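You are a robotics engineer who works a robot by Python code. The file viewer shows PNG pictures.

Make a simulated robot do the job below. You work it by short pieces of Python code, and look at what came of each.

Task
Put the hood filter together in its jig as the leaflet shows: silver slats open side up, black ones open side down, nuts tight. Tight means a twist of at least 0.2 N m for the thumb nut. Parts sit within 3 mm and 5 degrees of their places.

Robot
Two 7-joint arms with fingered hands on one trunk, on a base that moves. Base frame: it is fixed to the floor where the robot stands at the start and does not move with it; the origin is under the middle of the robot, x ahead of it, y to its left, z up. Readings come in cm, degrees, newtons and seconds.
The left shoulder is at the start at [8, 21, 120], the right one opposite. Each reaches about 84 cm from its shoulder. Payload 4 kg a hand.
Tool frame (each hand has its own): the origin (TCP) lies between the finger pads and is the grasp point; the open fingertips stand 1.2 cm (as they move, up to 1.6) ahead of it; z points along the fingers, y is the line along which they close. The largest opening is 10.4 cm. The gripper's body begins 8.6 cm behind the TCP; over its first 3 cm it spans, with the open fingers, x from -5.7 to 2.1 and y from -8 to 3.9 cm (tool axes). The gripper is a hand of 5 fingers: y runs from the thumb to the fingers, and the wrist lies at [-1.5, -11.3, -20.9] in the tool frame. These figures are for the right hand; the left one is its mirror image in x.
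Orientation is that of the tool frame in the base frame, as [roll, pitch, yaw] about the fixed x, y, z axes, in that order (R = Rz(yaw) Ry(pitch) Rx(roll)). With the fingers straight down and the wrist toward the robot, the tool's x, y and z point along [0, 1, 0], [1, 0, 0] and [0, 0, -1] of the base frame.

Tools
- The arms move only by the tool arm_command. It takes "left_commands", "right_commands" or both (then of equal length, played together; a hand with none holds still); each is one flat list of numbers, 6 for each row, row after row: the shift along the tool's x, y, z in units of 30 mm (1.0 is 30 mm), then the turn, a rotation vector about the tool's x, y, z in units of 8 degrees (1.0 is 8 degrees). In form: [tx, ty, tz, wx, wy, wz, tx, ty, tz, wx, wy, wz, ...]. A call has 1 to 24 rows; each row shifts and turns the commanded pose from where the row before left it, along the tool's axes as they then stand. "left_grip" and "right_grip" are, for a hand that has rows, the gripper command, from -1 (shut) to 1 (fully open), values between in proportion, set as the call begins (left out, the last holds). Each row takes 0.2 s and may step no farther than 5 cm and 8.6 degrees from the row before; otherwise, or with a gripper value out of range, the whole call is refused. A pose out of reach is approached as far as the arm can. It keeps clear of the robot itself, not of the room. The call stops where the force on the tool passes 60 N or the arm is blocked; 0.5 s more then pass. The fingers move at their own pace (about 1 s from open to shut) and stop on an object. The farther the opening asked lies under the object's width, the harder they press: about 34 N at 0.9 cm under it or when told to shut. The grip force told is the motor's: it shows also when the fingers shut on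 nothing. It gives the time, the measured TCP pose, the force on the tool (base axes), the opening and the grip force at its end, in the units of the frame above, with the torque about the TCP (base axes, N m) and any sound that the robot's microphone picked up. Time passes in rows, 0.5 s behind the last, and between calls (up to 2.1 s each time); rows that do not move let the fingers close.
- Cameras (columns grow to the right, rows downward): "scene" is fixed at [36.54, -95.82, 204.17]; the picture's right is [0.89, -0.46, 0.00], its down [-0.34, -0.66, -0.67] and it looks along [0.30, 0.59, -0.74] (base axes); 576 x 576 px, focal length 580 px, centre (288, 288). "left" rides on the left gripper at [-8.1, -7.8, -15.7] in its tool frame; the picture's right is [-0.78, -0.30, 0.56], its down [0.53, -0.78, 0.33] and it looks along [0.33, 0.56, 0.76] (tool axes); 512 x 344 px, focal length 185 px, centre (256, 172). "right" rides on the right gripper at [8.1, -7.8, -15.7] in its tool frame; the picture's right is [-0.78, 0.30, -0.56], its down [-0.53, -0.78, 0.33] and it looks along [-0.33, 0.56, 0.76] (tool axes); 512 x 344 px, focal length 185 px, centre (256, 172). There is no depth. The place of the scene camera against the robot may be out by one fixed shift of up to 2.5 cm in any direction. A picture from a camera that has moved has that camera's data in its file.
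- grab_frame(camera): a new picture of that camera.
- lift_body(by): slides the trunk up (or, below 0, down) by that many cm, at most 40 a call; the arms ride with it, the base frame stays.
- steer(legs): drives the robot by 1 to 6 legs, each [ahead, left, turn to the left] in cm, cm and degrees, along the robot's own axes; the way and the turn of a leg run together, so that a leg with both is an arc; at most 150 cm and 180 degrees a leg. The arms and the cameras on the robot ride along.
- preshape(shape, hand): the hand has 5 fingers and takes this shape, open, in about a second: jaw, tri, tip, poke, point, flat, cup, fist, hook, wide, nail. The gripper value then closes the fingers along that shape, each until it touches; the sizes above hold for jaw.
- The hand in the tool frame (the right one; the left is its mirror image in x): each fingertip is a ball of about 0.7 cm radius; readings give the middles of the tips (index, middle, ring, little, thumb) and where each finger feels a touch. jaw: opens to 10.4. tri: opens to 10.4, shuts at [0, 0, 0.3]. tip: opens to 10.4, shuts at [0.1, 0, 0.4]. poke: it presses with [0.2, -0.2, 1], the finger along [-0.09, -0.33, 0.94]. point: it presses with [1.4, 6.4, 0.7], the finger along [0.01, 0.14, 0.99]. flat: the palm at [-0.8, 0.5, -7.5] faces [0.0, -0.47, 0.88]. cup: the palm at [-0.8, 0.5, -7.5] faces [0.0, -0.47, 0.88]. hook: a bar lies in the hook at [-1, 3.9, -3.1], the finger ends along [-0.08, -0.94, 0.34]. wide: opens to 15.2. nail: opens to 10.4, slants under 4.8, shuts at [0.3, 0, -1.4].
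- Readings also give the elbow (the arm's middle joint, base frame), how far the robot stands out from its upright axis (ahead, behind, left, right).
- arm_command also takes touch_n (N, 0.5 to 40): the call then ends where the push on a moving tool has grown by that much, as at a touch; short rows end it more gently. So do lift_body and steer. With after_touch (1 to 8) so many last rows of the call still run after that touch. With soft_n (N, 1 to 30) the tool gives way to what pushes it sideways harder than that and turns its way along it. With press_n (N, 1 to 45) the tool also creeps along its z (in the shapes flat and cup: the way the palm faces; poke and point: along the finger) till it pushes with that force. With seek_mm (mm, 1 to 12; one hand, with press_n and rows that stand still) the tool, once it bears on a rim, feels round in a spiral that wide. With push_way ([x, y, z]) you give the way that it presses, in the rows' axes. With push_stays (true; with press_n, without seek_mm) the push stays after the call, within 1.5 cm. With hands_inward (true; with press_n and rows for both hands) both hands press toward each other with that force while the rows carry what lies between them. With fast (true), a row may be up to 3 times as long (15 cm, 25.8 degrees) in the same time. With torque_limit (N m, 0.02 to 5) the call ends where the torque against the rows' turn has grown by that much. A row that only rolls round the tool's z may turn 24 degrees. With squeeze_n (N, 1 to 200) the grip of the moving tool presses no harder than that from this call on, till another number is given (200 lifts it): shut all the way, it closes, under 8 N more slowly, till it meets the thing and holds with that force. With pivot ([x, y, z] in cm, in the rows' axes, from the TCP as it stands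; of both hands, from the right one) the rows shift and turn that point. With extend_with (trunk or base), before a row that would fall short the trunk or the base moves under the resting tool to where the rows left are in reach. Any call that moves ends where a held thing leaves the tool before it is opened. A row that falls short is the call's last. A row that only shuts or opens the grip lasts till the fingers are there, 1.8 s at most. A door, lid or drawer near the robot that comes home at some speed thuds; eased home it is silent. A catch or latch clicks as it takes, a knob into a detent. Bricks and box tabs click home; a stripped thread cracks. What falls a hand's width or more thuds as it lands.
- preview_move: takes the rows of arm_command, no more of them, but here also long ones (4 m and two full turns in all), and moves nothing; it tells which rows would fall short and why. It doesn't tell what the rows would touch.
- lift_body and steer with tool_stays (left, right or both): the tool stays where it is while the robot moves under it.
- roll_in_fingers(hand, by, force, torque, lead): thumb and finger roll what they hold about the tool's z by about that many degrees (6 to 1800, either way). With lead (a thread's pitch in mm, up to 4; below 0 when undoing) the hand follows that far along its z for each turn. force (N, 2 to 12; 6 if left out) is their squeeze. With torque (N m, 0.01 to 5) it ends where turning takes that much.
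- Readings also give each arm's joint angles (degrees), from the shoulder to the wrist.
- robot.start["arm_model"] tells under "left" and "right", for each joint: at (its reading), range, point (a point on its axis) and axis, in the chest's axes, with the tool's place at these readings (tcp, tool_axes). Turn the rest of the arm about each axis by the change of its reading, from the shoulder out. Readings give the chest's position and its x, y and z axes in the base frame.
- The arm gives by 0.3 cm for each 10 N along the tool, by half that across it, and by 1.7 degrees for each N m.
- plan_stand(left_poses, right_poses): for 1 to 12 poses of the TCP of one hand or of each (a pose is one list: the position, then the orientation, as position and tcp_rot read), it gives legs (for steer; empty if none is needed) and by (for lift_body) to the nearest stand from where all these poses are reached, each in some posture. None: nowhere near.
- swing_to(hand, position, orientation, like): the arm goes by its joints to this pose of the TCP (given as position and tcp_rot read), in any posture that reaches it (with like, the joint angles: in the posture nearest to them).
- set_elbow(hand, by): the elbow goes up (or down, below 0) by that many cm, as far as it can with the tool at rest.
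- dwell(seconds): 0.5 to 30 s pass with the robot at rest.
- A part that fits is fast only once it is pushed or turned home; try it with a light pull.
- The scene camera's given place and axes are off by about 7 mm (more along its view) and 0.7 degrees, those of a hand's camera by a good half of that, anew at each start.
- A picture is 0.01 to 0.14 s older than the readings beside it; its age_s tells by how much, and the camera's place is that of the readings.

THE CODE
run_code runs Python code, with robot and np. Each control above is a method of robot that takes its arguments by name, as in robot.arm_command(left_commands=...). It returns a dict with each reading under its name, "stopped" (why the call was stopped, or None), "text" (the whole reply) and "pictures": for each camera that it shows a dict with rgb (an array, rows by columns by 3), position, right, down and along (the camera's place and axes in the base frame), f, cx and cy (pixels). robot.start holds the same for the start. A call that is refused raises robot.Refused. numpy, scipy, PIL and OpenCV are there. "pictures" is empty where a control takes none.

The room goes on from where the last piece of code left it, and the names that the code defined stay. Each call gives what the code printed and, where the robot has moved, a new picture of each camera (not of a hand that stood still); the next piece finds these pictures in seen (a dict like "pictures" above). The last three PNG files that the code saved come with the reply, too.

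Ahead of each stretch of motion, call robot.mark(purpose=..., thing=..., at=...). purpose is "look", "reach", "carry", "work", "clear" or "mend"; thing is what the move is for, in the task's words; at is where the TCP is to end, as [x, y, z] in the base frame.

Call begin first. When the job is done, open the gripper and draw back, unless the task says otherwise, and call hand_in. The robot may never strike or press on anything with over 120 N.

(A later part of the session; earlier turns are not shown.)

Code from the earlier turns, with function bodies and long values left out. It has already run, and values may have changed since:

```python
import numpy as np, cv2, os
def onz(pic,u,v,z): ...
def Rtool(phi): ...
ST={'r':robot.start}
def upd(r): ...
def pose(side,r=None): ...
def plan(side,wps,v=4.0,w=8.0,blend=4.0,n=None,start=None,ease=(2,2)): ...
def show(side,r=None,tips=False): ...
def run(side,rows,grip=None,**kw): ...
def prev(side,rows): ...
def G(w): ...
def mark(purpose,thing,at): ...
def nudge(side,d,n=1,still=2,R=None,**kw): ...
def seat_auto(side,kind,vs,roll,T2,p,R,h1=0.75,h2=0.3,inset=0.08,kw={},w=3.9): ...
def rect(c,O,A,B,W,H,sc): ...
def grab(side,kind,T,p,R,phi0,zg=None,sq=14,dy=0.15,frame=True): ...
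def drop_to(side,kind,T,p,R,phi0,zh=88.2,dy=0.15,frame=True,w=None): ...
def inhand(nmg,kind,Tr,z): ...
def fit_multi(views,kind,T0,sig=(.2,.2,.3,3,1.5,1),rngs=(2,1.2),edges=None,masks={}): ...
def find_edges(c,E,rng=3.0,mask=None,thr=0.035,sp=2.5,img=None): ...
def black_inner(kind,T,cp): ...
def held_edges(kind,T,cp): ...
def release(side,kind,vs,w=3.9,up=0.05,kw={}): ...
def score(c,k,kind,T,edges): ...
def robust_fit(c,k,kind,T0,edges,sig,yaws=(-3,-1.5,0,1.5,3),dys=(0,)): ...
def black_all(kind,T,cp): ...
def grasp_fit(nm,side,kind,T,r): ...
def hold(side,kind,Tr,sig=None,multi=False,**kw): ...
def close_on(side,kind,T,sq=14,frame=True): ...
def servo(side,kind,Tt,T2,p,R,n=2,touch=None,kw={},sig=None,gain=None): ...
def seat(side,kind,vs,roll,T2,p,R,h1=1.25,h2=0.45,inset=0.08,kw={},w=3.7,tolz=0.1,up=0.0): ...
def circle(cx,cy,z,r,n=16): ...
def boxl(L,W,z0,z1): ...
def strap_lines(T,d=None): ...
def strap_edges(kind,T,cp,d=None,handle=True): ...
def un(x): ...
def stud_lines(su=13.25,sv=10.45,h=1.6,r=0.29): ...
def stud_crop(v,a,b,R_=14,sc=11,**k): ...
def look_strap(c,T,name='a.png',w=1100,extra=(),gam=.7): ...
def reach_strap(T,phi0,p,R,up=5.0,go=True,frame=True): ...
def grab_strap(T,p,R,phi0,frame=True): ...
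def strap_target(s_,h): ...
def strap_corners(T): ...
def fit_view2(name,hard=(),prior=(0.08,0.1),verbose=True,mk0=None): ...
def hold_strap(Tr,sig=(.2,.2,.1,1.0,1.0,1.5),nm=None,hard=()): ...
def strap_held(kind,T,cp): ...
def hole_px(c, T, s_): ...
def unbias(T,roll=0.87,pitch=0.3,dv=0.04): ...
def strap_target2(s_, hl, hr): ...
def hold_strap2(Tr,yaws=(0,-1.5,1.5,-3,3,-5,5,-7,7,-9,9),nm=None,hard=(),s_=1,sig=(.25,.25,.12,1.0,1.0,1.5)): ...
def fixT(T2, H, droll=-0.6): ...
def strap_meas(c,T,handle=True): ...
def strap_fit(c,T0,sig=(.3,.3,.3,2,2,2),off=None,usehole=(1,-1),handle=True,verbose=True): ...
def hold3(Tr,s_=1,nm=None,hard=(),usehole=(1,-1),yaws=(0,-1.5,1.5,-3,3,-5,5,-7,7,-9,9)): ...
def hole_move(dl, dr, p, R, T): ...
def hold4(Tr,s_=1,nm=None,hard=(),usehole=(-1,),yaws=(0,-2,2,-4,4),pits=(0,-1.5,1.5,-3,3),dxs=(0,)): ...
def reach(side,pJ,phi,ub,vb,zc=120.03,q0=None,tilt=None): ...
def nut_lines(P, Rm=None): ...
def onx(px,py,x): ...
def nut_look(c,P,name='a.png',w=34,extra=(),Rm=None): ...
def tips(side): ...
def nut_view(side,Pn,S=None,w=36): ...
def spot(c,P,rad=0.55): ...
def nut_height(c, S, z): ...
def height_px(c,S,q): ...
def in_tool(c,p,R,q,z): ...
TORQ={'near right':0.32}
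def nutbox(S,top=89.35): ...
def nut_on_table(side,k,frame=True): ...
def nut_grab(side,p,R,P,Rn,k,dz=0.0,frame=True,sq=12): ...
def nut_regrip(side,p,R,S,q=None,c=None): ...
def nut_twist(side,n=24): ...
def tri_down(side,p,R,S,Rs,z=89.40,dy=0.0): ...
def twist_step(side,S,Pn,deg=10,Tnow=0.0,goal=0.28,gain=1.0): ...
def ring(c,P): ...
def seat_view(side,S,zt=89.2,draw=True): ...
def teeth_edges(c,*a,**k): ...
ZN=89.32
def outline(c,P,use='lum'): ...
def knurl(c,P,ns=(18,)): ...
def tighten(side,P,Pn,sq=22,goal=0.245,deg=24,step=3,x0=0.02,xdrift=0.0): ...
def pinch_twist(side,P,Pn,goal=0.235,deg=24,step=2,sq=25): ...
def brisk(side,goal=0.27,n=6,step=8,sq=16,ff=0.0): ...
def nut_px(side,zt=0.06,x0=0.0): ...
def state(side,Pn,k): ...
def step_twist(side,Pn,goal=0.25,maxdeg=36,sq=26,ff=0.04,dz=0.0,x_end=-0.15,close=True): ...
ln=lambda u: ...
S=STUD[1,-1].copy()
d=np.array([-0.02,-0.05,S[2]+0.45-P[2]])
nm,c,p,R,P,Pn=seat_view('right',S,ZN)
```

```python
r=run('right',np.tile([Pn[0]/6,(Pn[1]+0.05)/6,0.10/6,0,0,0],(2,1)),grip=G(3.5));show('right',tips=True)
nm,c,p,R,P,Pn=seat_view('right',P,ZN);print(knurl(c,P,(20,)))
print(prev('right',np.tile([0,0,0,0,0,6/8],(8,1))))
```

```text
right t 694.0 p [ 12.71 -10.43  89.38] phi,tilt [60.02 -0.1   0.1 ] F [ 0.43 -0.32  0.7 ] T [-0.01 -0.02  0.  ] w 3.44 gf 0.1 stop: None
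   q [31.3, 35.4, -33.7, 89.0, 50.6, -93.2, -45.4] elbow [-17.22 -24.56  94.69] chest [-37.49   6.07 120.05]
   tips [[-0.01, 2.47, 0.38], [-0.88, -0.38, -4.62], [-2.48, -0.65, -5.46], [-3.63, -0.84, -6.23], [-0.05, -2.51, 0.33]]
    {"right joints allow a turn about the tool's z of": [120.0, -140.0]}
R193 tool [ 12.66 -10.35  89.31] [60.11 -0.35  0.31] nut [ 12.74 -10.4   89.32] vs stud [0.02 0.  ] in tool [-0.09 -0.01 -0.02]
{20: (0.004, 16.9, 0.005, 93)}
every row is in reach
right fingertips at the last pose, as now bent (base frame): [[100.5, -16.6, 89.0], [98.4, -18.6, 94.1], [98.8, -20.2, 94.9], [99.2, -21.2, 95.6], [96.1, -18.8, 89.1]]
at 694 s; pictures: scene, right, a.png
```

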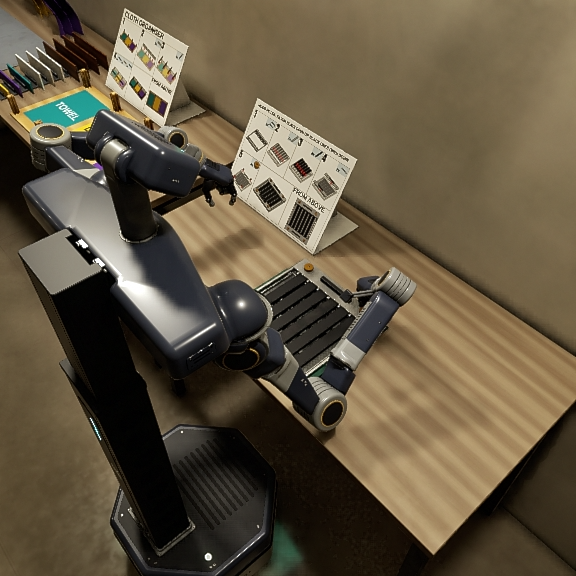

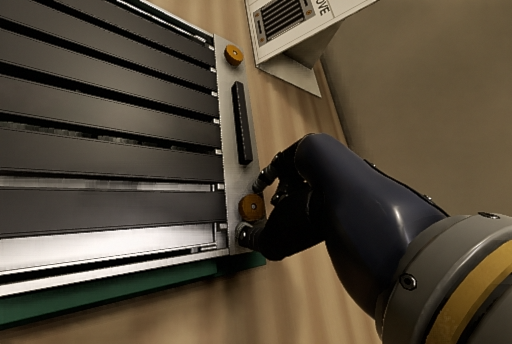

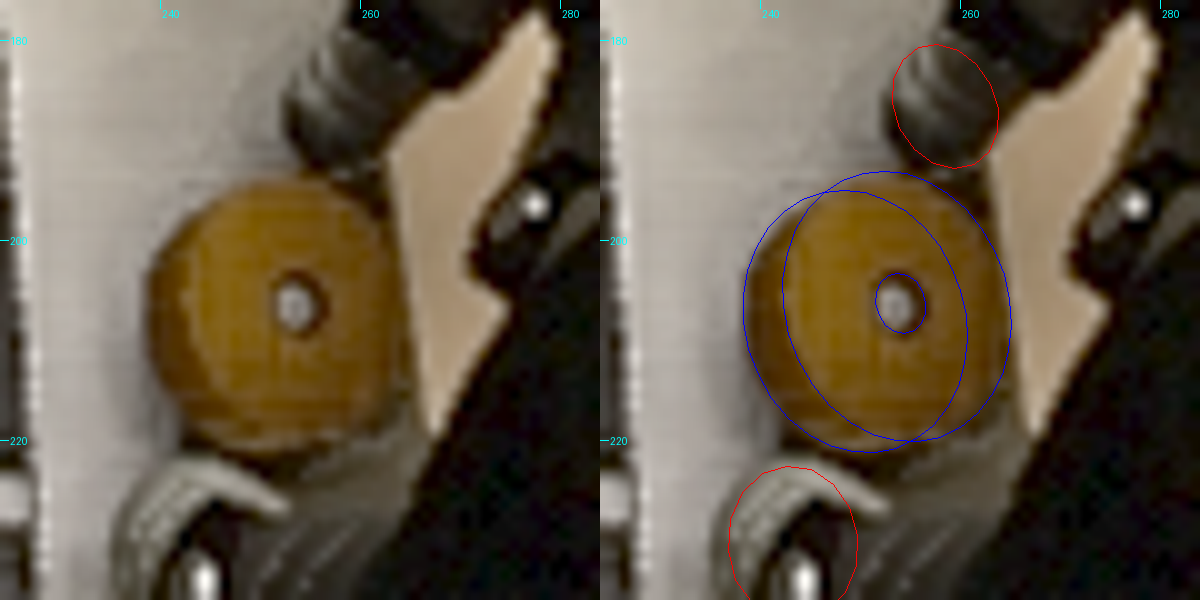

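```python
def step_twist2(side,Pn,goal=0.25,maxdeg=42,sq=27,ff=0.025,dz=0.0,x_end=-0.13,close=True):
    if close:
        d=np.array([Pn[0],Pn[1]+0.05,dz])
        if np.abs(d).max()>0.05: run(side,np.vstack([list(d/3)+[0,0,0]]))
        r=run(side,np.zeros((4,6)),grip=G(1.2),squeeze_n=sq)
    nm,c,p,R,Pn,k=nut_px(side);T,F=state(side,Pn,k);done=False;tot=0
    if ST['r'][side+'_gripper_force']<18:print('weak hold');return False
    while tot<maxdeg:
        if abs(Pn[0])>0.4 or np.hypot(*F[:2])>9:print('off centre');break
        a=6 if T<0.17 else 4;tot+=a
        xt=x_end*np.clip((T+0.08)/0.27,0,1);dx=np.clip(0.8*(Pn[0]-xt)+ff*a/6,-0.2,0.2)
        n=3 if a==6 else 2
        r=run(side,np.tile([dx/3/n,0,0,0,0,a/8/n],(n,1)),torque_limit=float(max(0.04,goal+0.01-T)))
        nm,c,p,R,Pn,k=nut_px(side,x0=Pn[0]);T,F=state(side,Pn,k)
        if T>=goal-0.005:done=True;break
    nut_look(c,p+R@Pn,w=30);return done
Pn[0]*=0.6
ok=step_twist2('right',Pn);print(ok);show('right',tips=True)
TORQ['far right']=ST['r']['right_wrist_torque'][2]
r=run('right',np.zeros((2,6)),grip=G(3.8));show('right',tips=True)
nm,c,p,R,P,Pn=seat_view('right',P,ZN);print(knurl(c,P,(20,)))
```

```text
t 695.9 phi 60.1 T 0.03 Ftool [ 0.7 -0.9  0.3] gf 26.6 nut [-0.11  0.03] index [0.14 1.58 0.36] thumb [ 0.   -1.65  0.22] knurl (0.006, 17.3, 0.004, 84) 
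t 696.9 phi 54.2 T 0.11 Ftool [ 3.9 -1.4 -1.1] gf 27.2 nut [-0.13  0.01] index [0.14 1.58 0.36] thumb [-0.18 -1.7   0.21] knurl (0.01, 16.3, 0.003, 80) 
t 697.8 phi 48.5 T 0.18 Ftool [ 4.2 -1.8 -0.4] gf 27.5 nut [-0.07  0.  ] index [0.18 1.63 0.31] thumb [-0.18 -1.7   0.21] knurl (0.004, 13.4, 0.004, 79) 
t 698.5 phi 44.4 T 0.19 Ftool [ 1.8 -2.2 -0.8] gf 27.5 nut [-0.06 -0.02] index [0.18 1.63 0.31] thumb [-0.11 -1.74  0.15] knurl (0.008, 8.2, 0.004, 87) 
t 699.1 phi 40.4 T 0.21 Ftool [-0.4 -2.4 -0.1] gf 27.1 nut [-0.12 -0.03] index [0.18 1.63 0.31] thumb [-0.16 -1.82  0.26] knurl (0.011, 4.1, 0.004, 80) 
t 699.9 phi 36.5 T 0.23 Ftool [ 1.7 -1.6 -0.7] gf 27.2 nut [-0.32 -0.05] index [0.16 1.52 0.28] thumb [ 0.54 -1.65  0.22] knurl (0.007, 1.8, 0.004, 71) 
t 700.6 phi 32.7 T 0.20 Ftool [ 5.2 -1.5  0.2] gf 26.9 nut [-0.3  -0.02] index [0.16 1.52 0.28] thumb [ 0.4  -1.72  0.15] knurl (0.01, 3.3, 0.005, 71) 
t 701.4 phi 28.5 T 0.06 Ftool [ 8.6 11.   0.1] gf 12.3 nut [ 0.29 -0.58] index [0.28 0.84 0.17] thumb [ 1.14  0.7  -0.56] knurl (0.028, 13.1, 0.0, 2) 
off centre
False
right t 701.4 p [12.93 -9.9  89.28] phi,tilt [28.52 -0.2   0.4 ] F [ 5.53 12.82  0.  ] T [ 0.01 -0.    0.06] w 1.23 gf 12.3 stop: None
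   q [28.6, 26.7, -33.6, 101.0, 28.4, -86.7, -14.9] elbow [-20.47 -21.93  92.38] chest [-37.43   6.3  120.18]
   tips [[0.28, 0.84, 0.17], [-0.81, -0.41, -5.9], [-2.55, -0.35, -6.58], [-3.58, -0.49, -6.97], [1.14, 0.7, -0.56]]
    {'right_touch': [[0.27, 0.7, 0.16], None, None, None, None], "right joints allow a turn about the tool's z of": [90.0, -170.0]}
right t 704.5 p [13.1  -9.56 89.52] phi,tilt [28.42 -0.4   0.5 ] F [-0.04  1.04 -0.1 ] T [ 0.01  0.03 -0.02] w 4.22 gf 0.0 stop: None
   q [27.7, 27.1, -33.5, 100.8, 28.1, -86.4, -14.0] elbow [-20.23 -21.69  92.82] chest [-37.58   6.09 120.11]
   tips [[0.01, 2.59, 0.35], [-0.74, -0.4, -4.78], [-2.47, -0.68, -5.49], [-3.59, -0.74, -6.22], [-0.03, -2.78, 0.26]]
    {'left_mean force': [-0.14, 0.18, -0.14], 'right_mean force': [2.19, 5.85, 2.71], "right joints allow a turn about the tool's z of": [210.0, -170.0]}
R202 tool [13.09 -9.34 89.53] [28.46 -0.58  0.55] nut [ 12.77 -10.42  89.32] vs stud [ 0.04 -0.02] in tool [-0.8  -0.8   0.19]
{20: (0.009, 9.0, 0.004, 104)}
at 704 s; pictures: scene, right, a.png
```

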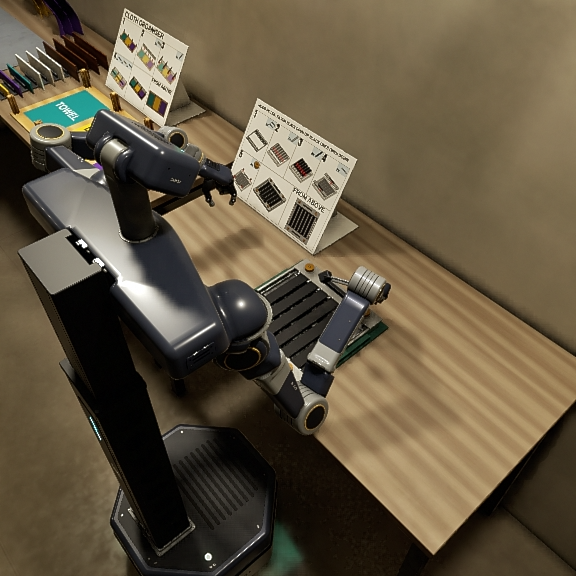

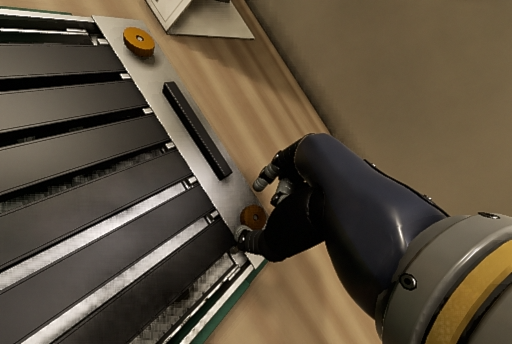

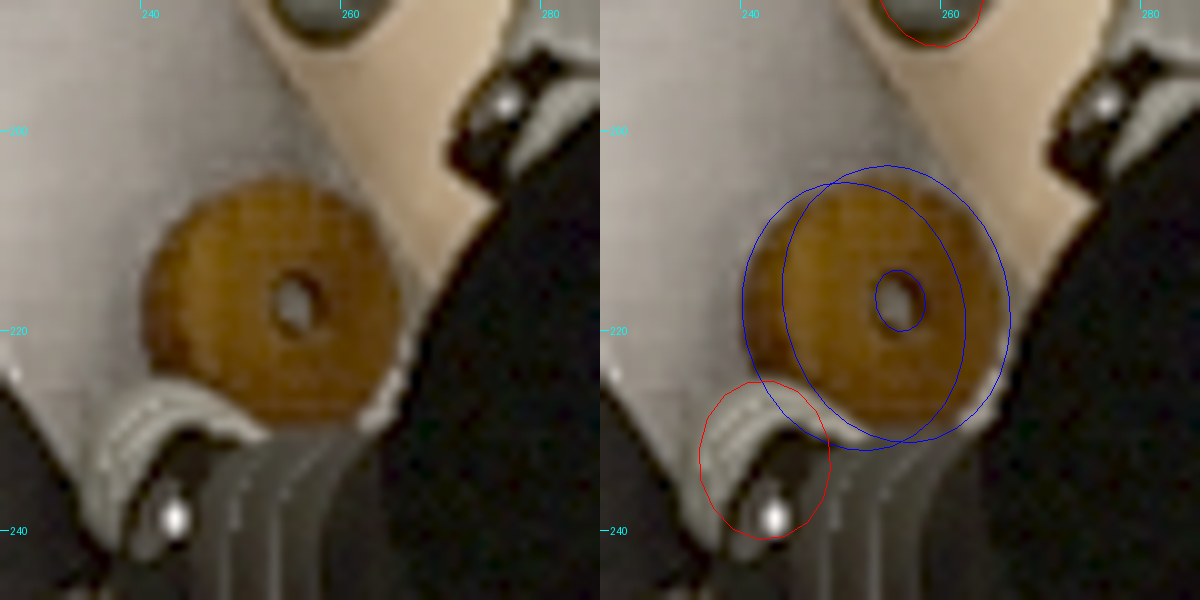

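```python
mark('mend','thumb nut',[P[0],P[1],89.35])
p0,R0=pose('right')
rows=plan('right',[(p0+R0@[-0.35,-0.35,0.05],Rtool(34)),(p0+R0@[-0.4,-0.4,0.05],Rtool(58))],v=0.4,w=6,blend=0.1)
r=run('right',rows,touch_n=5);show('right',tips=True)
nm,c,p,R,P,Pn=seat_view('right',P,ZN);print(knurl(c,P,(20,)))
```

```text
right t 706.7 p [ 12.6  -11.08  89.26] phi,tilt [57.52  0.8  -0.2 ] F [ 0.31 -0.8  -0.3 ] T [-0.    0.03 -0.01] w 3.95 gf 0.0 stop: None
   q [31.1, 34.7, -32.5, 89.9, 48.2, -93.6, -43.9] elbow [-17.11 -24.6   94.66] chest [-37.57   6.04 120.11]
   tips [[0.01, 2.59, 0.35], [-0.74, -0.4, -4.78], [-2.47, -0.68, -5.49], [-3.59, -0.74, -6.22], [-0.04, -2.74, 0.31]]
    {"right joints allow a turn about the tool's z of": [120.0, -150.0]}
R203 tool [ 12.58 -10.9   89.42] [57.64  0.93 -0.1 ] nut [ 12.77 -10.42  89.32] vs stud [-0.01 -0.  ] in tool [0.1  0.5  0.09]
{20: (0.005, 11.4, 0.004, 103)}
at 707 s; pictures: scene, right, a.png
```

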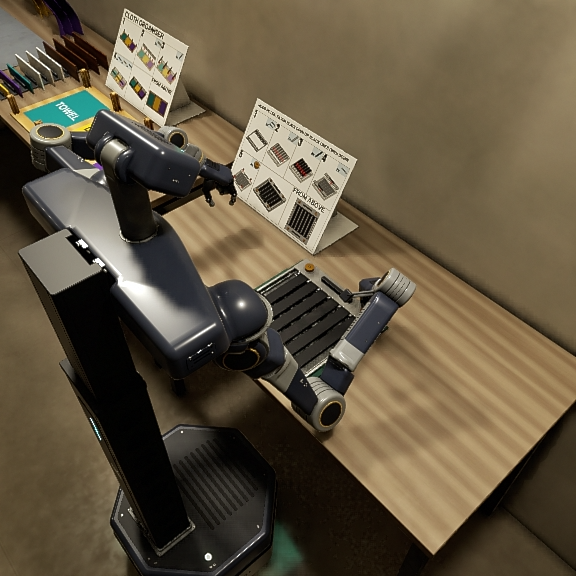

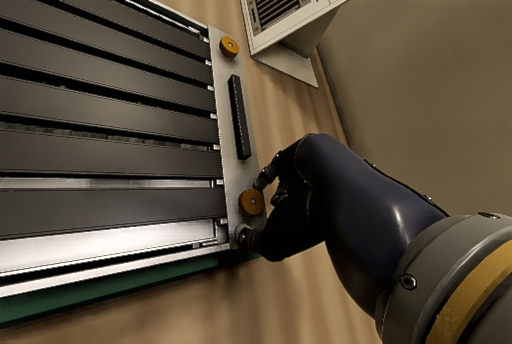

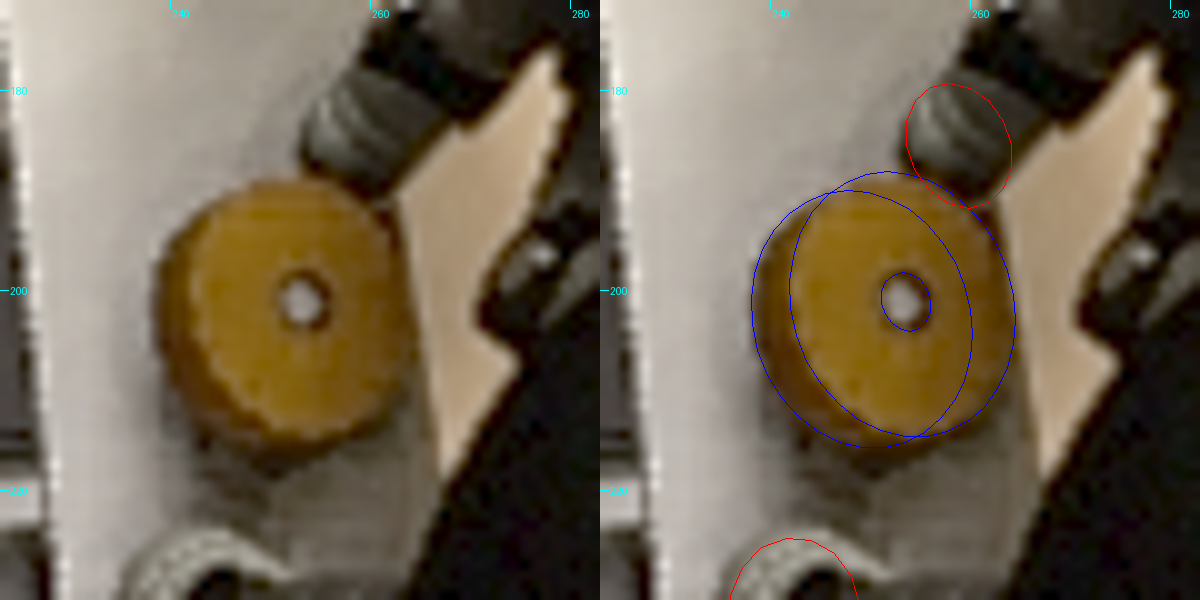

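```python
mark('work','thumb nut',[P[0],P[1],89.35])
Rg=Rtool(58);pp=np.array([P[0],P[1],p[2]-0.03])-Rg@[0.02,-0.05,0]
r=run('right',plan('right',[(pp,Rg)],v=0.4,start=(p,R)),grip=G(3.5));show('right',tips=True)
nm,c,p,R,P,Pn=seat_view('right',P,ZN);print(knurl(c,P,(20,)))
```

```text
right t 707.7 p [ 12.9  -10.42  89.26] phi,tilt [57.92 -0.3  -0.3 ] F [ 0.27  0.24 -0.4 ] T [-0.03  0.01 -0.02] w 3.26 gf 0.1 stop: None
   q [30.7, 34.4, -32.4, 89.7, 48.7, -92.5, -44.5] elbow [-17.45 -24.24  94.5 ] chest [-37.59   6.05 120.12]
   tips [[0.15, 2.36, 0.42], [-0.9, -0.35, -4.66], [-2.47, -0.68, -5.49], [-3.56, -0.76, -6.06], [-0.02, -2.52, 0.33]]
    {'right_touch': [None, None, None, None, [0.37, -2.9, 1.28]], "right joints allow a turn about the tool's z of": [120.0, -140.0]}
R204 tool [ 12.82 -10.35  89.38] [58.13 -0.21 -0.33] nut [ 12.8  -10.4   89.32] vs stud [0.03 0.03] in tool [-0.01 -0.05  0.06]
{20: (0.001, 14.9, 0.004, 90)}
at 708 s; pictures: scene, right, a.png
```

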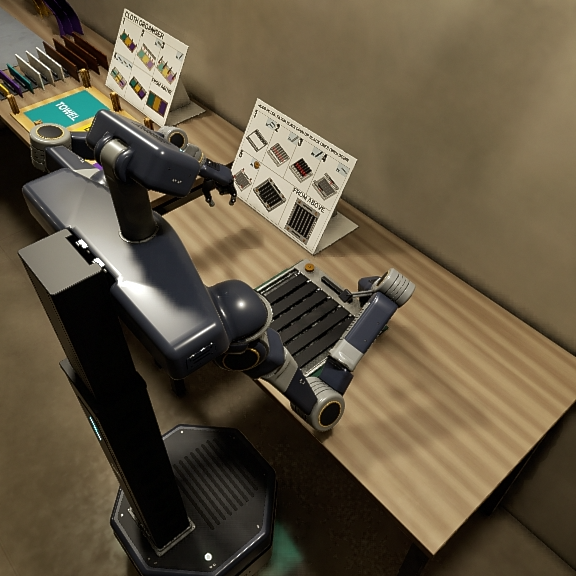

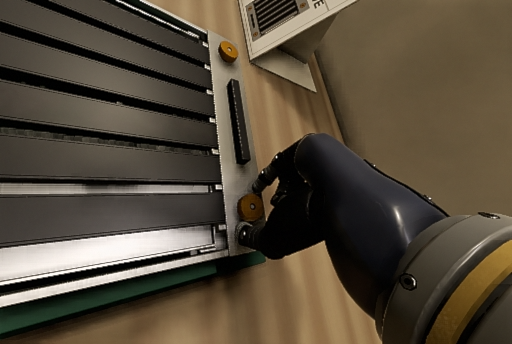

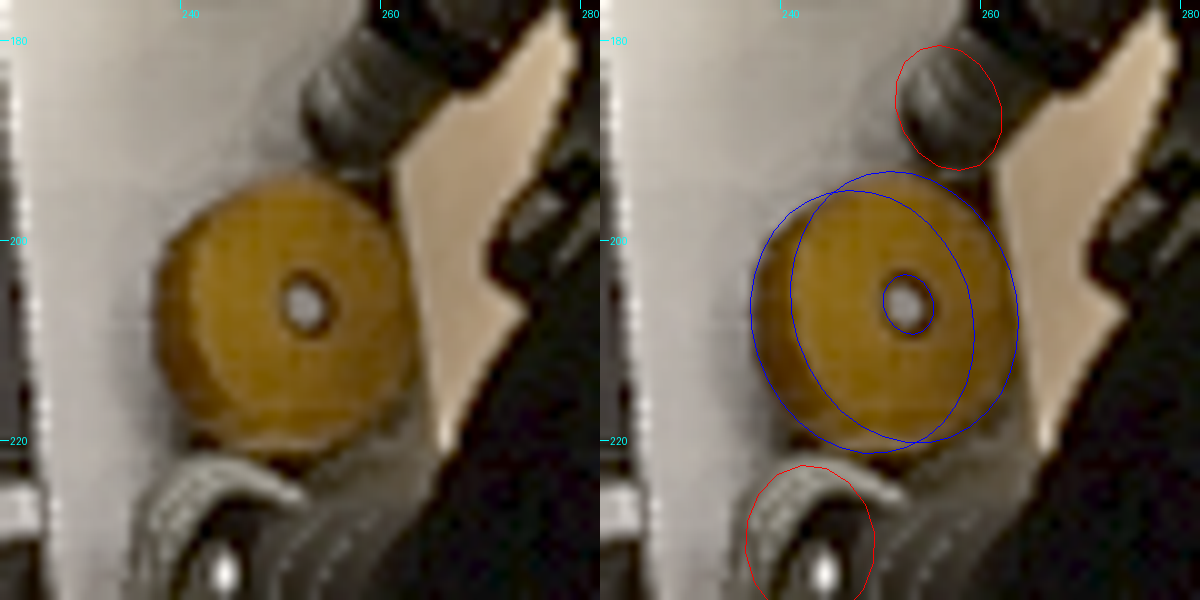

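```python
def step_twist3(side,Pn,goal=0.245,maxdeg=40,sq=27,ff=0.01,dz=0.0,x_end=-0.10):
    d=np.array([Pn[0],Pn[1]+0.05,dz])
    if np.abs(d).max()>0.035: run(side,np.vstack([list(d/3)+[0,0,0]]))
    r=run(side,np.zeros((4,6)),grip=G(1.2),squeeze_n=sq)
    nm,c,p,R,Pn,k=nut_px(side);T,F=state(side,Pn,k);print('    touch',ST['r'].get(side+'_touch'));tot=0;Tm=T
    if ST['r'][side+'_gripper_force']<18:print('weak hold');return Tm
    while tot<maxdeg:
        if abs(Pn[0])>0.28 or np.hypot(*F[:2])>8 or ST['r'][side+'_fingertips'][4][0]>0.3:print('starts to slide');break
        a=6 if T<0.15 else 3;tot+=a
        xt=x_end*np.clip((T+0.08)/0.27,0,1);dx=np.clip(0.7*(Pn[0]-xt)+ff*a/6,-0.12,0.12)
        n=3 if a==6 else 2
        r=run(side,np.tile([dx/3/n,0,0,0,0,a/8/n],(n,1)),torque_limit=float(max(0.05,goal+0.02-T)))
        nm,c,p,R,Pn,k=nut_px(side,x0=Pn[0]);T,F=state(side,Pn,k);print('    touch',ST['r'].get(side+'_touch'));Tm=max(T,Tm)
        if T>=goal-0.006:break
    return Tm
Tm=step_twist3('right',Pn,dz=-0.04);print(Tm)
r=run('right',np.zeros((2,6)),grip=G(3.8));show('right',tips=True)
nm,c,p,R,P,Pn=seat_view('right',P,ZN);print(knurl(c,P,(20,)))
```

```text
t 709.2 phi 58.0 T 0.03 Ftool [ 0.5 -2.1  0.8] gf 27.0 nut [-0.04  0.05] index [0.05 1.6  0.24] thumb [ 0.05 -1.77  0.16] knurl (0.012, 10.1, 0.005, 85) 
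    touch [[0.04, 1.21, 0.24], None, None, None, [-0.04, -1.27, 0.31]]
t 710.2 phi 52.2 T 0.08 Ftool [ 1.6 -2.   0.4] gf 27.1 nut [-0.12  0.01] index [-0.01  1.55  0.32] thumb [-0.23 -1.84  0.22] knurl (0.012, 10.8, 0.003, 79) 
    touch [[-0.02, 1.2, 0.29], None, None, None, [-0.19, -1.3, 0.25]]
t 711.1 phi 46.4 T 0.11 Ftool [ 3.3 -3.4  0.7] gf 26.7 nut [-0.07 -0.01] index [0.24 1.53 0.33] thumb [-0.26 -1.82  0.18] knurl (0.011, 9.3, 0.005, 86) 
    touch [[0.12, 1.2, 0.33], None, None, None, [-0.23, -1.33, 0.2]]
t 712.0 phi 40.0 T 0.08 Ftool [-3.9 -2.6  0.1] gf 27.1 nut [ 0.22 -0.03] index [0.13 1.45 0.31] thumb [-0.29 -1.73  0.09] knurl (0.012, 9.7, 0.004, 89) 
    touch [[0.26, 1.12, 0.25], None, None, None, [-0.01, -1.38, 0.19]]
t 712.9 phi 34.1 T 0.16 Ftool [-5.4 -1.   0.1] gf 27.2 nut [ 0.24 -0.05] index [0.13 1.45 0.31] thumb [-0.29 -1.73  0.09] knurl (0.012, 9.2, 0.005, 91) 
    touch [[0.2, 1.12, 0.31], None, None, None, [0.05, -1.31, 0.14]]
t 713.7 phi 30.9 T 0.18 Ftool [-6.4 -0.8 -0.3] gf 27.1 nut [ 0.28 -0.06] index [0.13 1.45 0.31] thumb [-0.29 -1.73  0.09] knurl (0.014, 7.6, 0.004, 96) 
    touch [[0.08, 1.11, 0.34], None, None, None, [-0.01, -1.33, 0.18]]
starts to slide
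0.18
right t 716.3 p [ 13.08 -10.75  89.23] phi,tilt [31.12 -0.4  -0.2 ] F [ 0.82 -0.42  0.6 ] T [-0.01  0.    0.  ] w 3.9 gf 0.0 stop: None
   q [28.7, 26.9, -32.0, 100.0, 29.9, -87.0, -19.3] elbow [-20.31 -22.    92.78] chest [-37.65   6.12 120.06]
   tips [[0.04, 2.59, 0.41], [-0.84, -0.45, -4.74], [-2.47, -0.72, -5.71], [-3.59, -0.81, -6.35], [0.0, -2.72, 0.31]]
    {'left_mean force': [0.03, 0.11, 0.08], 'right_mean force': [1.66, -2.65, -0.22], "right joints allow a turn about the tool's z of": [210.0, -170.0]}
R211 tool [ 13.06 -10.76  89.25] [31.09 -0.46 -0.32] nut [ 12.77 -10.39  89.32] vs stud [-0.03  0.  ] in tool [ 0.47 -0.06 -0.07]
{20: (0.011, 7.5, 0.004, 115)}
at 716 s; pictures: scene, right, a.png
```

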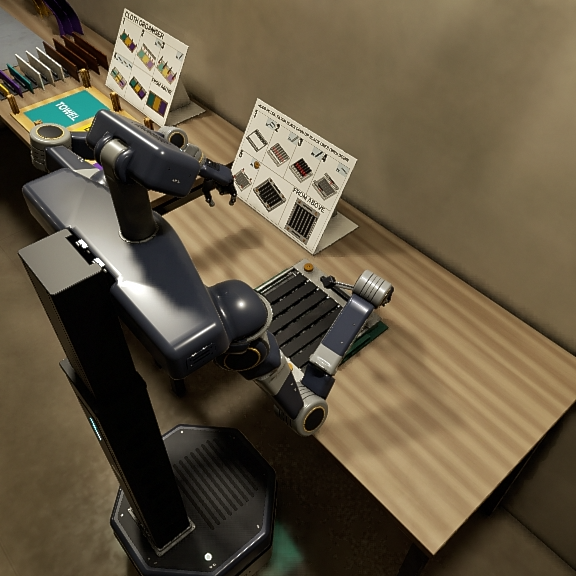

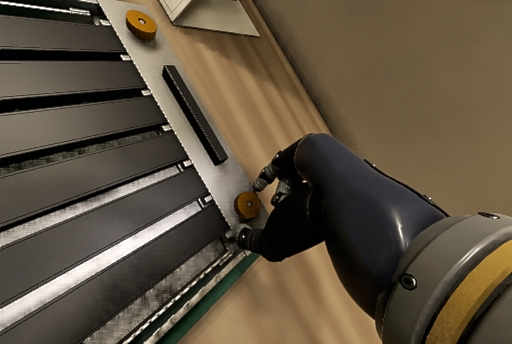

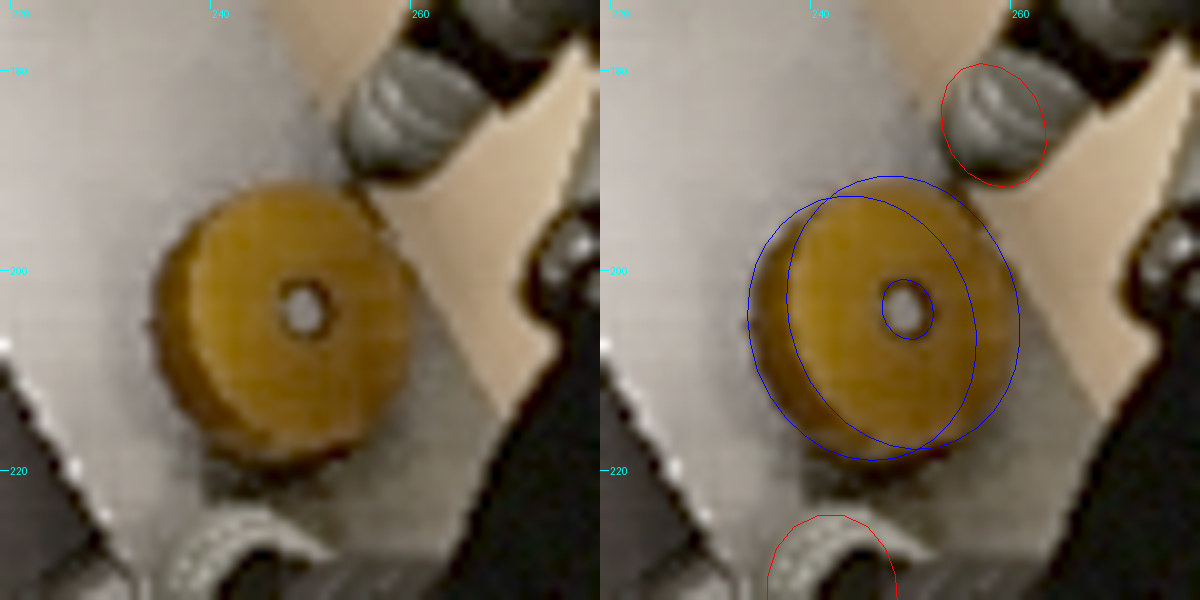

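```python
rows=np.vstack([[0.05/3,0,-0.10/3,0,0,-3/8],np.tile([0,0,0,0,0,-7/8],(4,1))])
r=run('right',rows,grip=G(3.5));show('right',tips=True)
nm,c,p,R,P,Pn=seat_view('right',P,ZN);print(knurl(c,P,(20,)))
```

```text
right t 717.8 p [ 12.8  -10.32  89.46] phi,tilt [62.02 -0.2  -0.  ] F [-0.39  0.1   0.1 ] T [ 0.02 -0.01 -0.01] w 3.63 gf 0.1 stop: None
   q [29.8, 35.5, -31.7, 88.2, 50.5, -94.3, -47.8] elbow [-17.28 -24.03  94.81] chest [-37.61   6.1  120.06]
   tips [[0.07, 2.42, 0.38], [-0.84, -0.45, -4.74], [-2.47, -0.69, -5.41], [-3.63, -0.74, -6.17], [-0.02, -2.48, 0.31]]
    {"right joints allow a turn about the tool's z of": [120.0, -140.0]}
R212 tool [ 12.69 -10.35  89.37] [62.06 -0.22 -0.09] nut [ 12.74 -10.38  89.32] vs stud [-0.02  0.02] in tool [-0.06  0.01  0.05]
{20: (0.004, 9.2, 0.004, 99)}
at 718 s; pictures: scene, right, a.png
```

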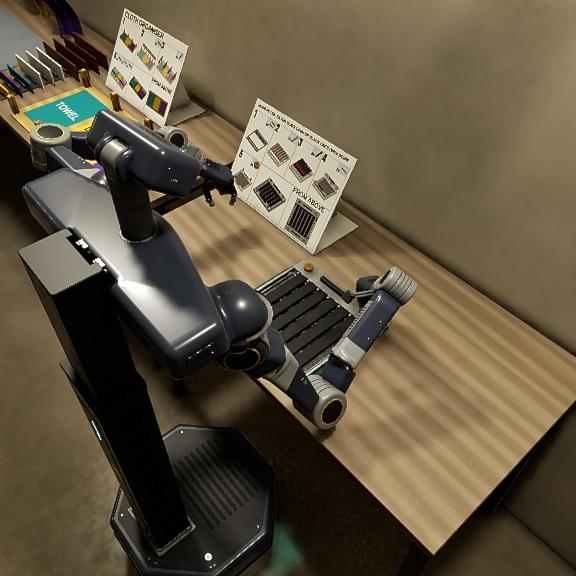

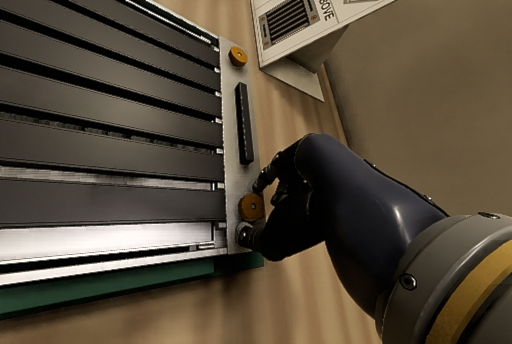

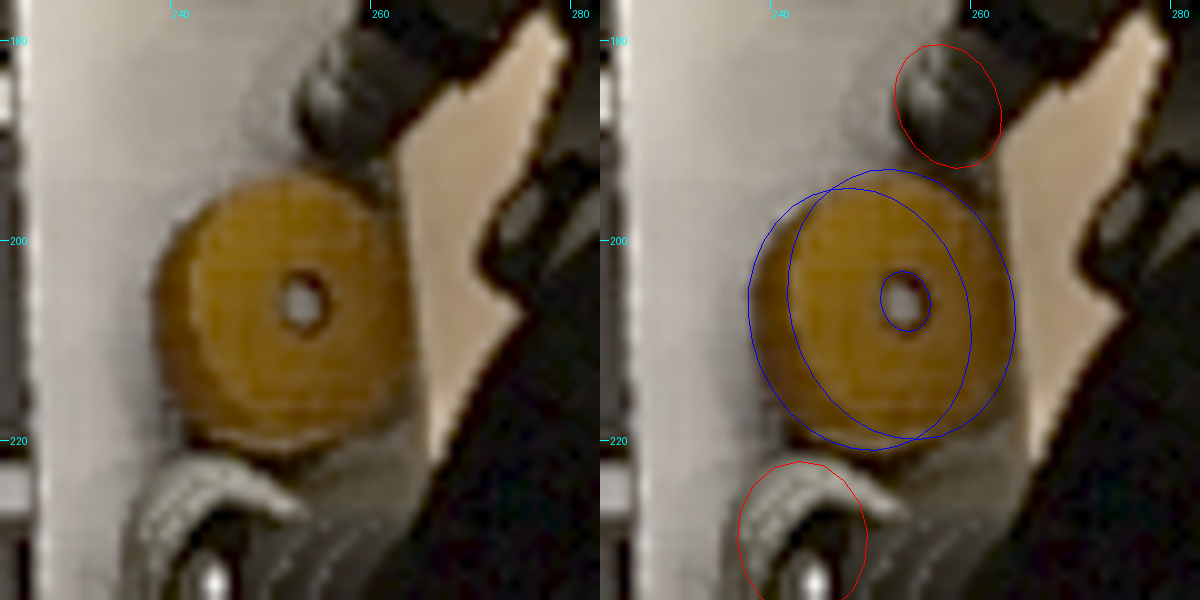

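```python
Tm=step_twist3('right',np.array([0,-0.05,0]),goal=0.245,sq=32,ff=0.03,x_end=-0.08);print(Tm)
r=run('right',np.zeros((2,6)),grip=G(3.8));show('right',tips=True)
nm,c,p,R,P,Pn=seat_view('right',P,ZN);print(knurl(c,P,(20,)))
```

```text
t 719.5 phi 61.8 T -0.03 Ftool [-0.1 -2.7  0.6] gf 28.7 nut [-0.07  0.09] index [0.07 1.7  0.25] thumb [ 0.13 -1.71  0.35] knurl (0.006, 9.4, 0.003, 74) 
    touch [[0.09, 1.28, 0.24], None, None, None, [-0.01, -1.23, 0.31]]
t 720.4 phi 56.0 T 0.01 Ftool [ 2.1 -2.2 -0. ] gf 27.5 nut [-0.05  0.07] index [0.2  1.65 0.26] thumb [-0.09 -1.7   0.21] knurl (0.009, 8.5, 0.004, 78) 
    touch [[0.2, 1.3, 0.35], None, None, None, [-0.11, -1.22, 0.24]]
t 721.3 phi 50.1 T 0.06 Ftool [ 2.6 -1.7 -0.3] gf 27.6 nut [-0.12  0.08] index [0.24 1.56 0.31] thumb [-0.13 -1.59  0.21] knurl (0.01, 6.6, 0.004, 84) 
    touch [[0.12, 1.36, 0.28], None, None, None, [-0.21, -1.15, 0.15]]
t 722.4 phi 44.2 T 0.18 Ftool [ 3.  -2.8 -0.2] gf 27.3 nut [-0.08  0.05] index [0.24 1.56 0.31] thumb [-0.23 -1.63  0.19] knurl (0.013, 6.2, 0.004, 82) 
    touch [[0.18, 1.29, 0.33], None, None, None, [-0.22, -1.18, 0.22]]
t 723.2 phi 41.5 T 0.26 Ftool [ 1.8 -2.2  0.4] gf 25.0 nut [-0.14 -0.  ] index [0.02 1.62 0.34] thumb [-0.19 -1.7   0.25] knurl (0.005, 1.5, 0.004, 81) 
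    touch [[0.01, 1.29, 0.34], None, None, None, [-0.05, -1.29, 0.31]]
0.26
right t 724.9 p [ 12.77 -10.31  89.4 ] phi,tilt [41.12 -0.5   0.2 ] F [ 0.36 -0.2  -0.7 ] T [-0.01  0.    0.02] w 3.96 gf 0.1 stop: None
   q [29.1, 29.1, -31.0, 97.2, 37.4, -89.2, -28.8] elbow [-19.22 -22.47  93.01] chest [-37.66   5.98 120.15]
   tips [[0.04, 2.6, 0.38], [-0.9, -0.4, -4.74], [-2.5, -0.6, -5.63], [-3.6, -0.78, -6.24], [-0.07, -2.71, 0.27]]
    {'left_mean force': [0.22, 0.38, -0.04], 'right_mean force': [-0.45, -0.18, -0.27], "right joints allow a turn about the tool's z of": [100.0, -160.0]}
R218 tool [ 12.78 -10.36  89.36] [41.13 -0.62  0.24] nut [ 12.75 -10.39  89.32] vs stud [ 0.01 -0.01] in tool [-0.   -0.04  0.04]
{20: (0.007, 3.3, 0.004, 138)}
at 725 s; pictures: scene, right, a.png
```

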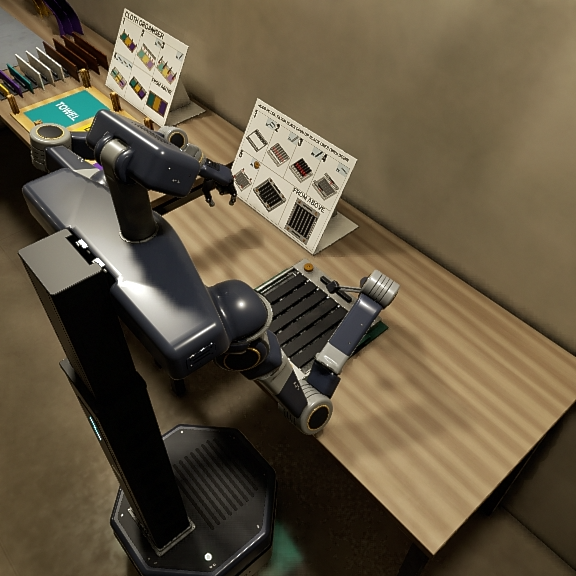

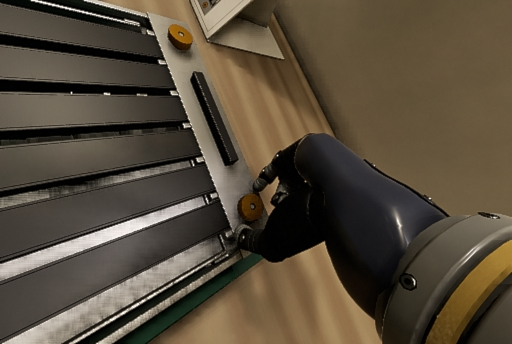

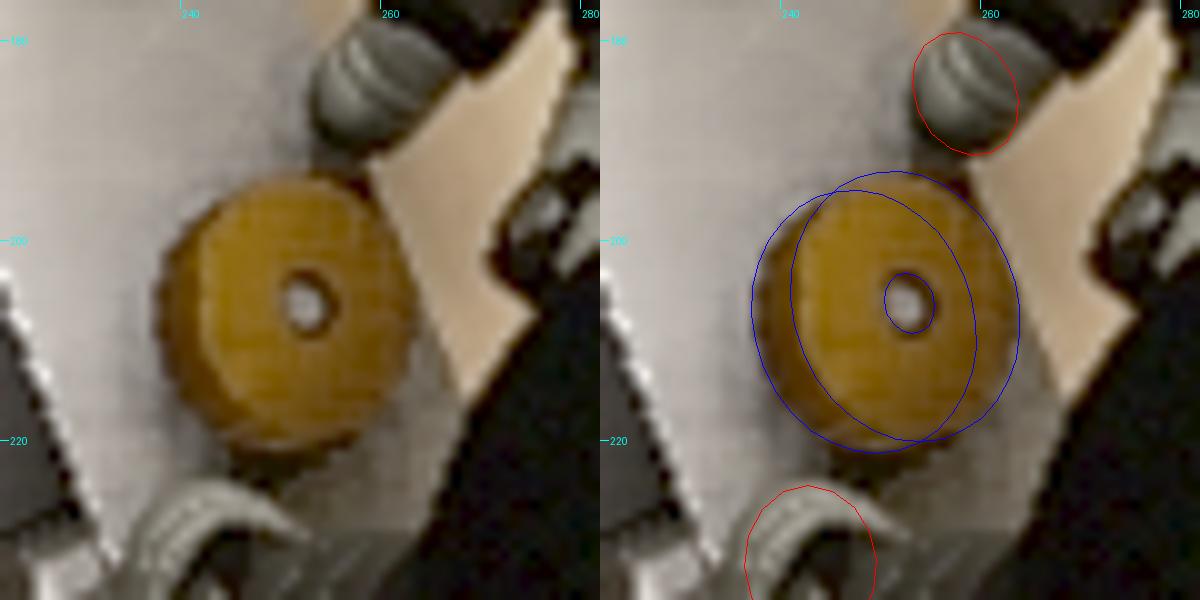

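```python
vals=[]
for i in range(12):
    g=robot.grab_frame(camera='right')
    vals.append((g.get('t'),g.get('right_wrist_torque'),g.get('right_wrist_force')))
for v in vals:print(v)
print([k for k in g.keys()])
```

```text
(None, None, None)
(None, None, None)
(None, None, None)
(None, None, None)
(None, None, None)
(None, None, None)
(None, None, None)
(None, None, None)
(None, None, None)
(None, None, None)
(None, None, None)
(None, None, None)
['stopped', 'text', 'taken', 'pictures']
at 725 s; pictures: none, as the robot has not moved
```

```python
r=run('right',np.tile([0,0,0,0,0,-7/8],(3,1)),grip=G(3.5));show('right',tips=True)
nm,c,p,R,P,Pn=seat_view('right',P,ZN);print(knurl(c,P,(20,)))
if abs(Pn[0]+0.04)<0.14 and abs(Pn[1]+0.03)<0.14:
    Tm=step_twist3('right',np.array([0,-0.05,0]),goal=0.275,sq=32,ff=0.025,x_end=-0.08,maxdeg=30);print(Tm)
    r=run('right',np.zeros((2,6)),grip=G(3.8));show('right',tips=True)
    nm,c,p,R,P,Pn=seat_view('right',P,ZN);print(knurl(c,P,(20,)))
```

```text
right t 725.9 p [ 12.8  -10.31  89.42] phi,tilt [62.12 -0.7   0.  ] F [ 0.43 -0.32 -0.9 ] T [ 0.   -0.02  0.03] w 3.34 gf 0.0 stop: None
   q [29.5, 35.4, -30.9, 88.0, 50.7, -94.4, -48.3] elbow [-16.8  -24.32  94.57] chest [-37.46   5.97 120.06]
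   tips [[0.03, 2.48, 0.35], [-0.9, -0.4, -4.74], [-2.46, -0.77, -5.55], [-3.59, -0.81, -6.12], [-0.02, -2.56, 0.33]]
    {"right joints allow a turn about the tool's z of": [120.0, -140.0]}
R219 tool [ 12.79 -10.39  89.4 ] [62.11 -0.74  0.09] nut [ 12.75 -10.41  89.32] vs stud [ 0.   -0.02] in tool [ 0.02 -0.04  0.08]
{20: (0.01, 1.4, 0.004, 94)}
t 727.7 phi 61.9 T -0.07 Ftool [-0.5 -1.3  0.5] gf 29.1 nut [ 0.03 -0.01] index [-0.07  1.63  0.35] thumb [ 0.12 -1.72  0.3 ] knurl (0.014, 4.1, 0.003, 71) 
    touch [[0.04, 1.28, 0.32], None, None, None, [0.06, -1.28, 0.24]]
t 728.7 phi 56.0 T -0.01 Ftool [-0.6  0.1 -0. ] gf 28.3 nut [-0.08  0.  ] index [-0.07  1.63  0.35] thumb [-0.12 -1.73  0.22] knurl (0.007, 5.3, 0.005, 81) 
    touch [[0.05, 1.39, 0.31], None, None, None, [-0.22, -1.33, 0.25]]
t 729.8 phi 50.1 T 0.05 Ftool [ 3.3 -2.1  0.4] gf 27.7 nut [-0.09 -0.03] index [-0.07  1.63  0.35] thumb [-0.3  -1.7   0.18] knurl (0.008, 1.8, 0.004, 83) 
    touch [[-0.01, 1.16, 0.34], None, None, None, [-0.29, -1.29, 0.21]]
t 730.7 phi 44.5 T 0.16 Ftool [ 2.2 -1.9  0.4] gf 26.9 nut [-0.15 -0.05] index [0.07 1.59 0.3 ] thumb [-0.4  -1.65  0.13] knurl (0.008, 2.1, 0.005, 88) 
    touch [[0.01, 1.27, 0.26], None, None, None, [-0.36, -1.35, 0.2]]
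t 731.6 phi 41.4 T 0.20 Ftool [ 1.2 -0.6 -0.2] gf 26.8 nut [-0.11 -0.05] index [0.07 1.59 0.3 ] thumb [-0.28 -1.73  0.19] knurl (0.006, 2.4, 0.004, 90) 
    touch [[0.09, 1.15, 0.33], None, None, None, [-0.3, -1.25, 0.24]]
t 732.9 phi 38.4 T 0.28 Ftool [-0.8  2.   0.6] gf 26.9 nut [-0.03 -0.03] index [-0.01  1.66  0.29] thumb [-0.16 -1.76  0.24] knurl (0.008, 15.4, 0.004, 93) 
    touch [[-0.02, 1.23, 0.33], None, None, None, [-0.12, -1.26, 0.15]]
0.28
right t 734.6 p [ 12.77 -10.32  89.55] phi,tilt [38.12 -0.2  -0.1 ] F [ 0.48 -0.13 -0.8 ] T [ 0.01  0.01 -0.02] w 3.97 gf 0.1 stop: None
   q [28.2, 28.3, -30.6, 98.4, 34.6, -89.0, -25.9] elbow [-19.72 -22.41  92.95] chest [-37.58   6.13 120.18]
   tips [[-0.05, 2.6, 0.41], [-0.86, -0.41, -4.74], [-2.55, -0.6, -5.67], [-3.64, -0.83, -6.26], [-0.01, -2.68, 0.3]]
    {'left_mean force': [0.01, 0.19, -0.11], 'right_mean force': [0.26, 0.42, -0.44], "right joints allow a turn about the tool's z of": [100.0, -170.0]}
R226 tool [ 12.76 -10.37  89.46] [38.07 -0.13  0.  ] nut [ 12.78 -10.39  89.32] vs stud [0.02 0.02] in tool [-0.02  0.01  0.14]
{20: (0.005, 14.5, 0.003, 125)}
at 735 s; pictures: scene, right, a.png
```

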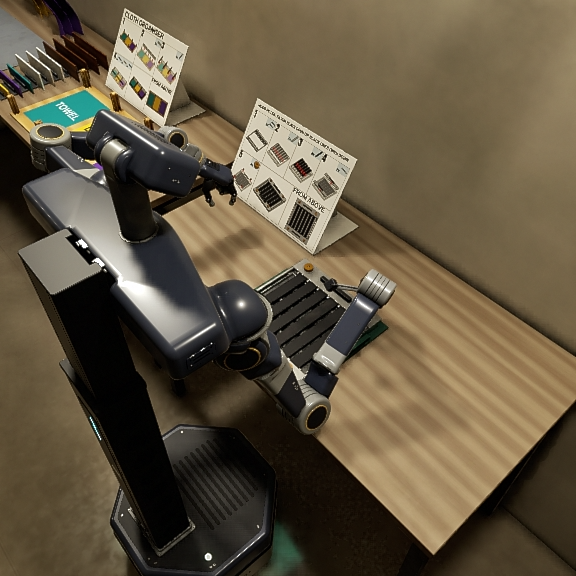

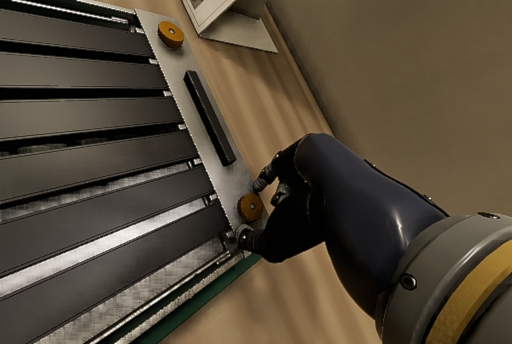

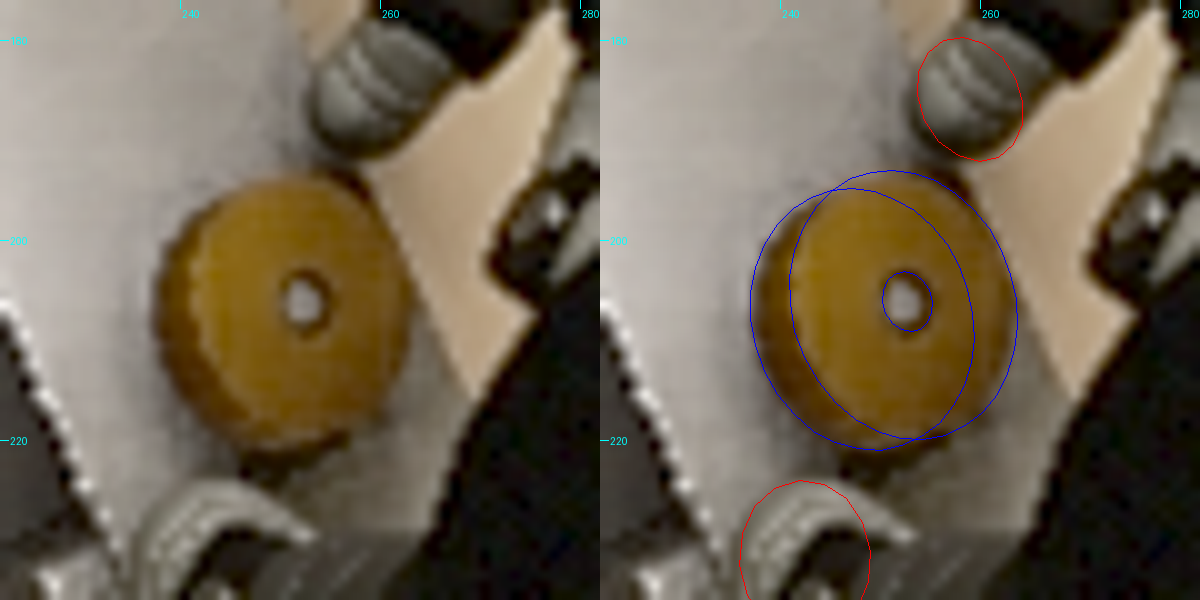

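```python
TORQ['far right']=0.28
S=np.array([12.78,10.63,89.32]);Rs=Rtool(60)
mark('mend','thumb nut',[S[0],S[1],89.4])
rows=plan('right',[(np.array([p[0],p[1]+0.1,93.0]),Rtool(40)),(np.array([S[0],S[1]-0.4,93.0]),Rtool(58)),(np.array([S[0],S[1],90.9]),Rs)],v=2.2,w=5,start=(p,R),blend=2.0,ease=(2,3))
print(len(rows),prev('right',rows))
r=run('right',rows,grip=G(3.7));show('right',tips=True)
nm,c,p,R,P,Pn=seat_view('right',S,ZN);print(knurl(c,P,(20,)))
```

```text
14 every row is in reach
right fingertips at the last pose, as now bent (base frame): [[93.8, 5.3, 90.6], [93.8, 2.1, 95.7], [95.4, 1.5, 96.5], [96.5, 1.0, 97.1], [92.4, 0.1, 90.6]]
right t 737.8 p [12.81 10.6  90.86] phi,tilt [59.62 -0.2  -0.1 ] F [ 0.6  -0.47  0.7 ] T [ 0.01  0.02 -0.01] w 3.94 gf 0.0 stop: None
   q [2.1, 42.1, -37.6, 83.9, 39.3, -81.3, -18.2] elbow [-11.22 -17.56  97.02] chest [-37.56   6.18 120.17]
   tips [[-0.05, 2.6, 0.41], [-0.79, -0.41, -4.7], [-2.48, -0.67, -5.55], [-3.61, -0.77, -6.24], [-0.01, -2.68, 0.3]]
    {"right joints allow a turn about the tool's z of": [170.0, -100.0]}
R227 tool [12.76 10.59 90.83] [59.67 -0.27 -0.14] nut [12.79 10.65 89.32] vs stud [0.01 0.02] in tool [0.01 0.06 1.51]
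{20: (0.015, 9.6, 0.004, 84)}
at 738 s; pictures: scene, right, a.png
```

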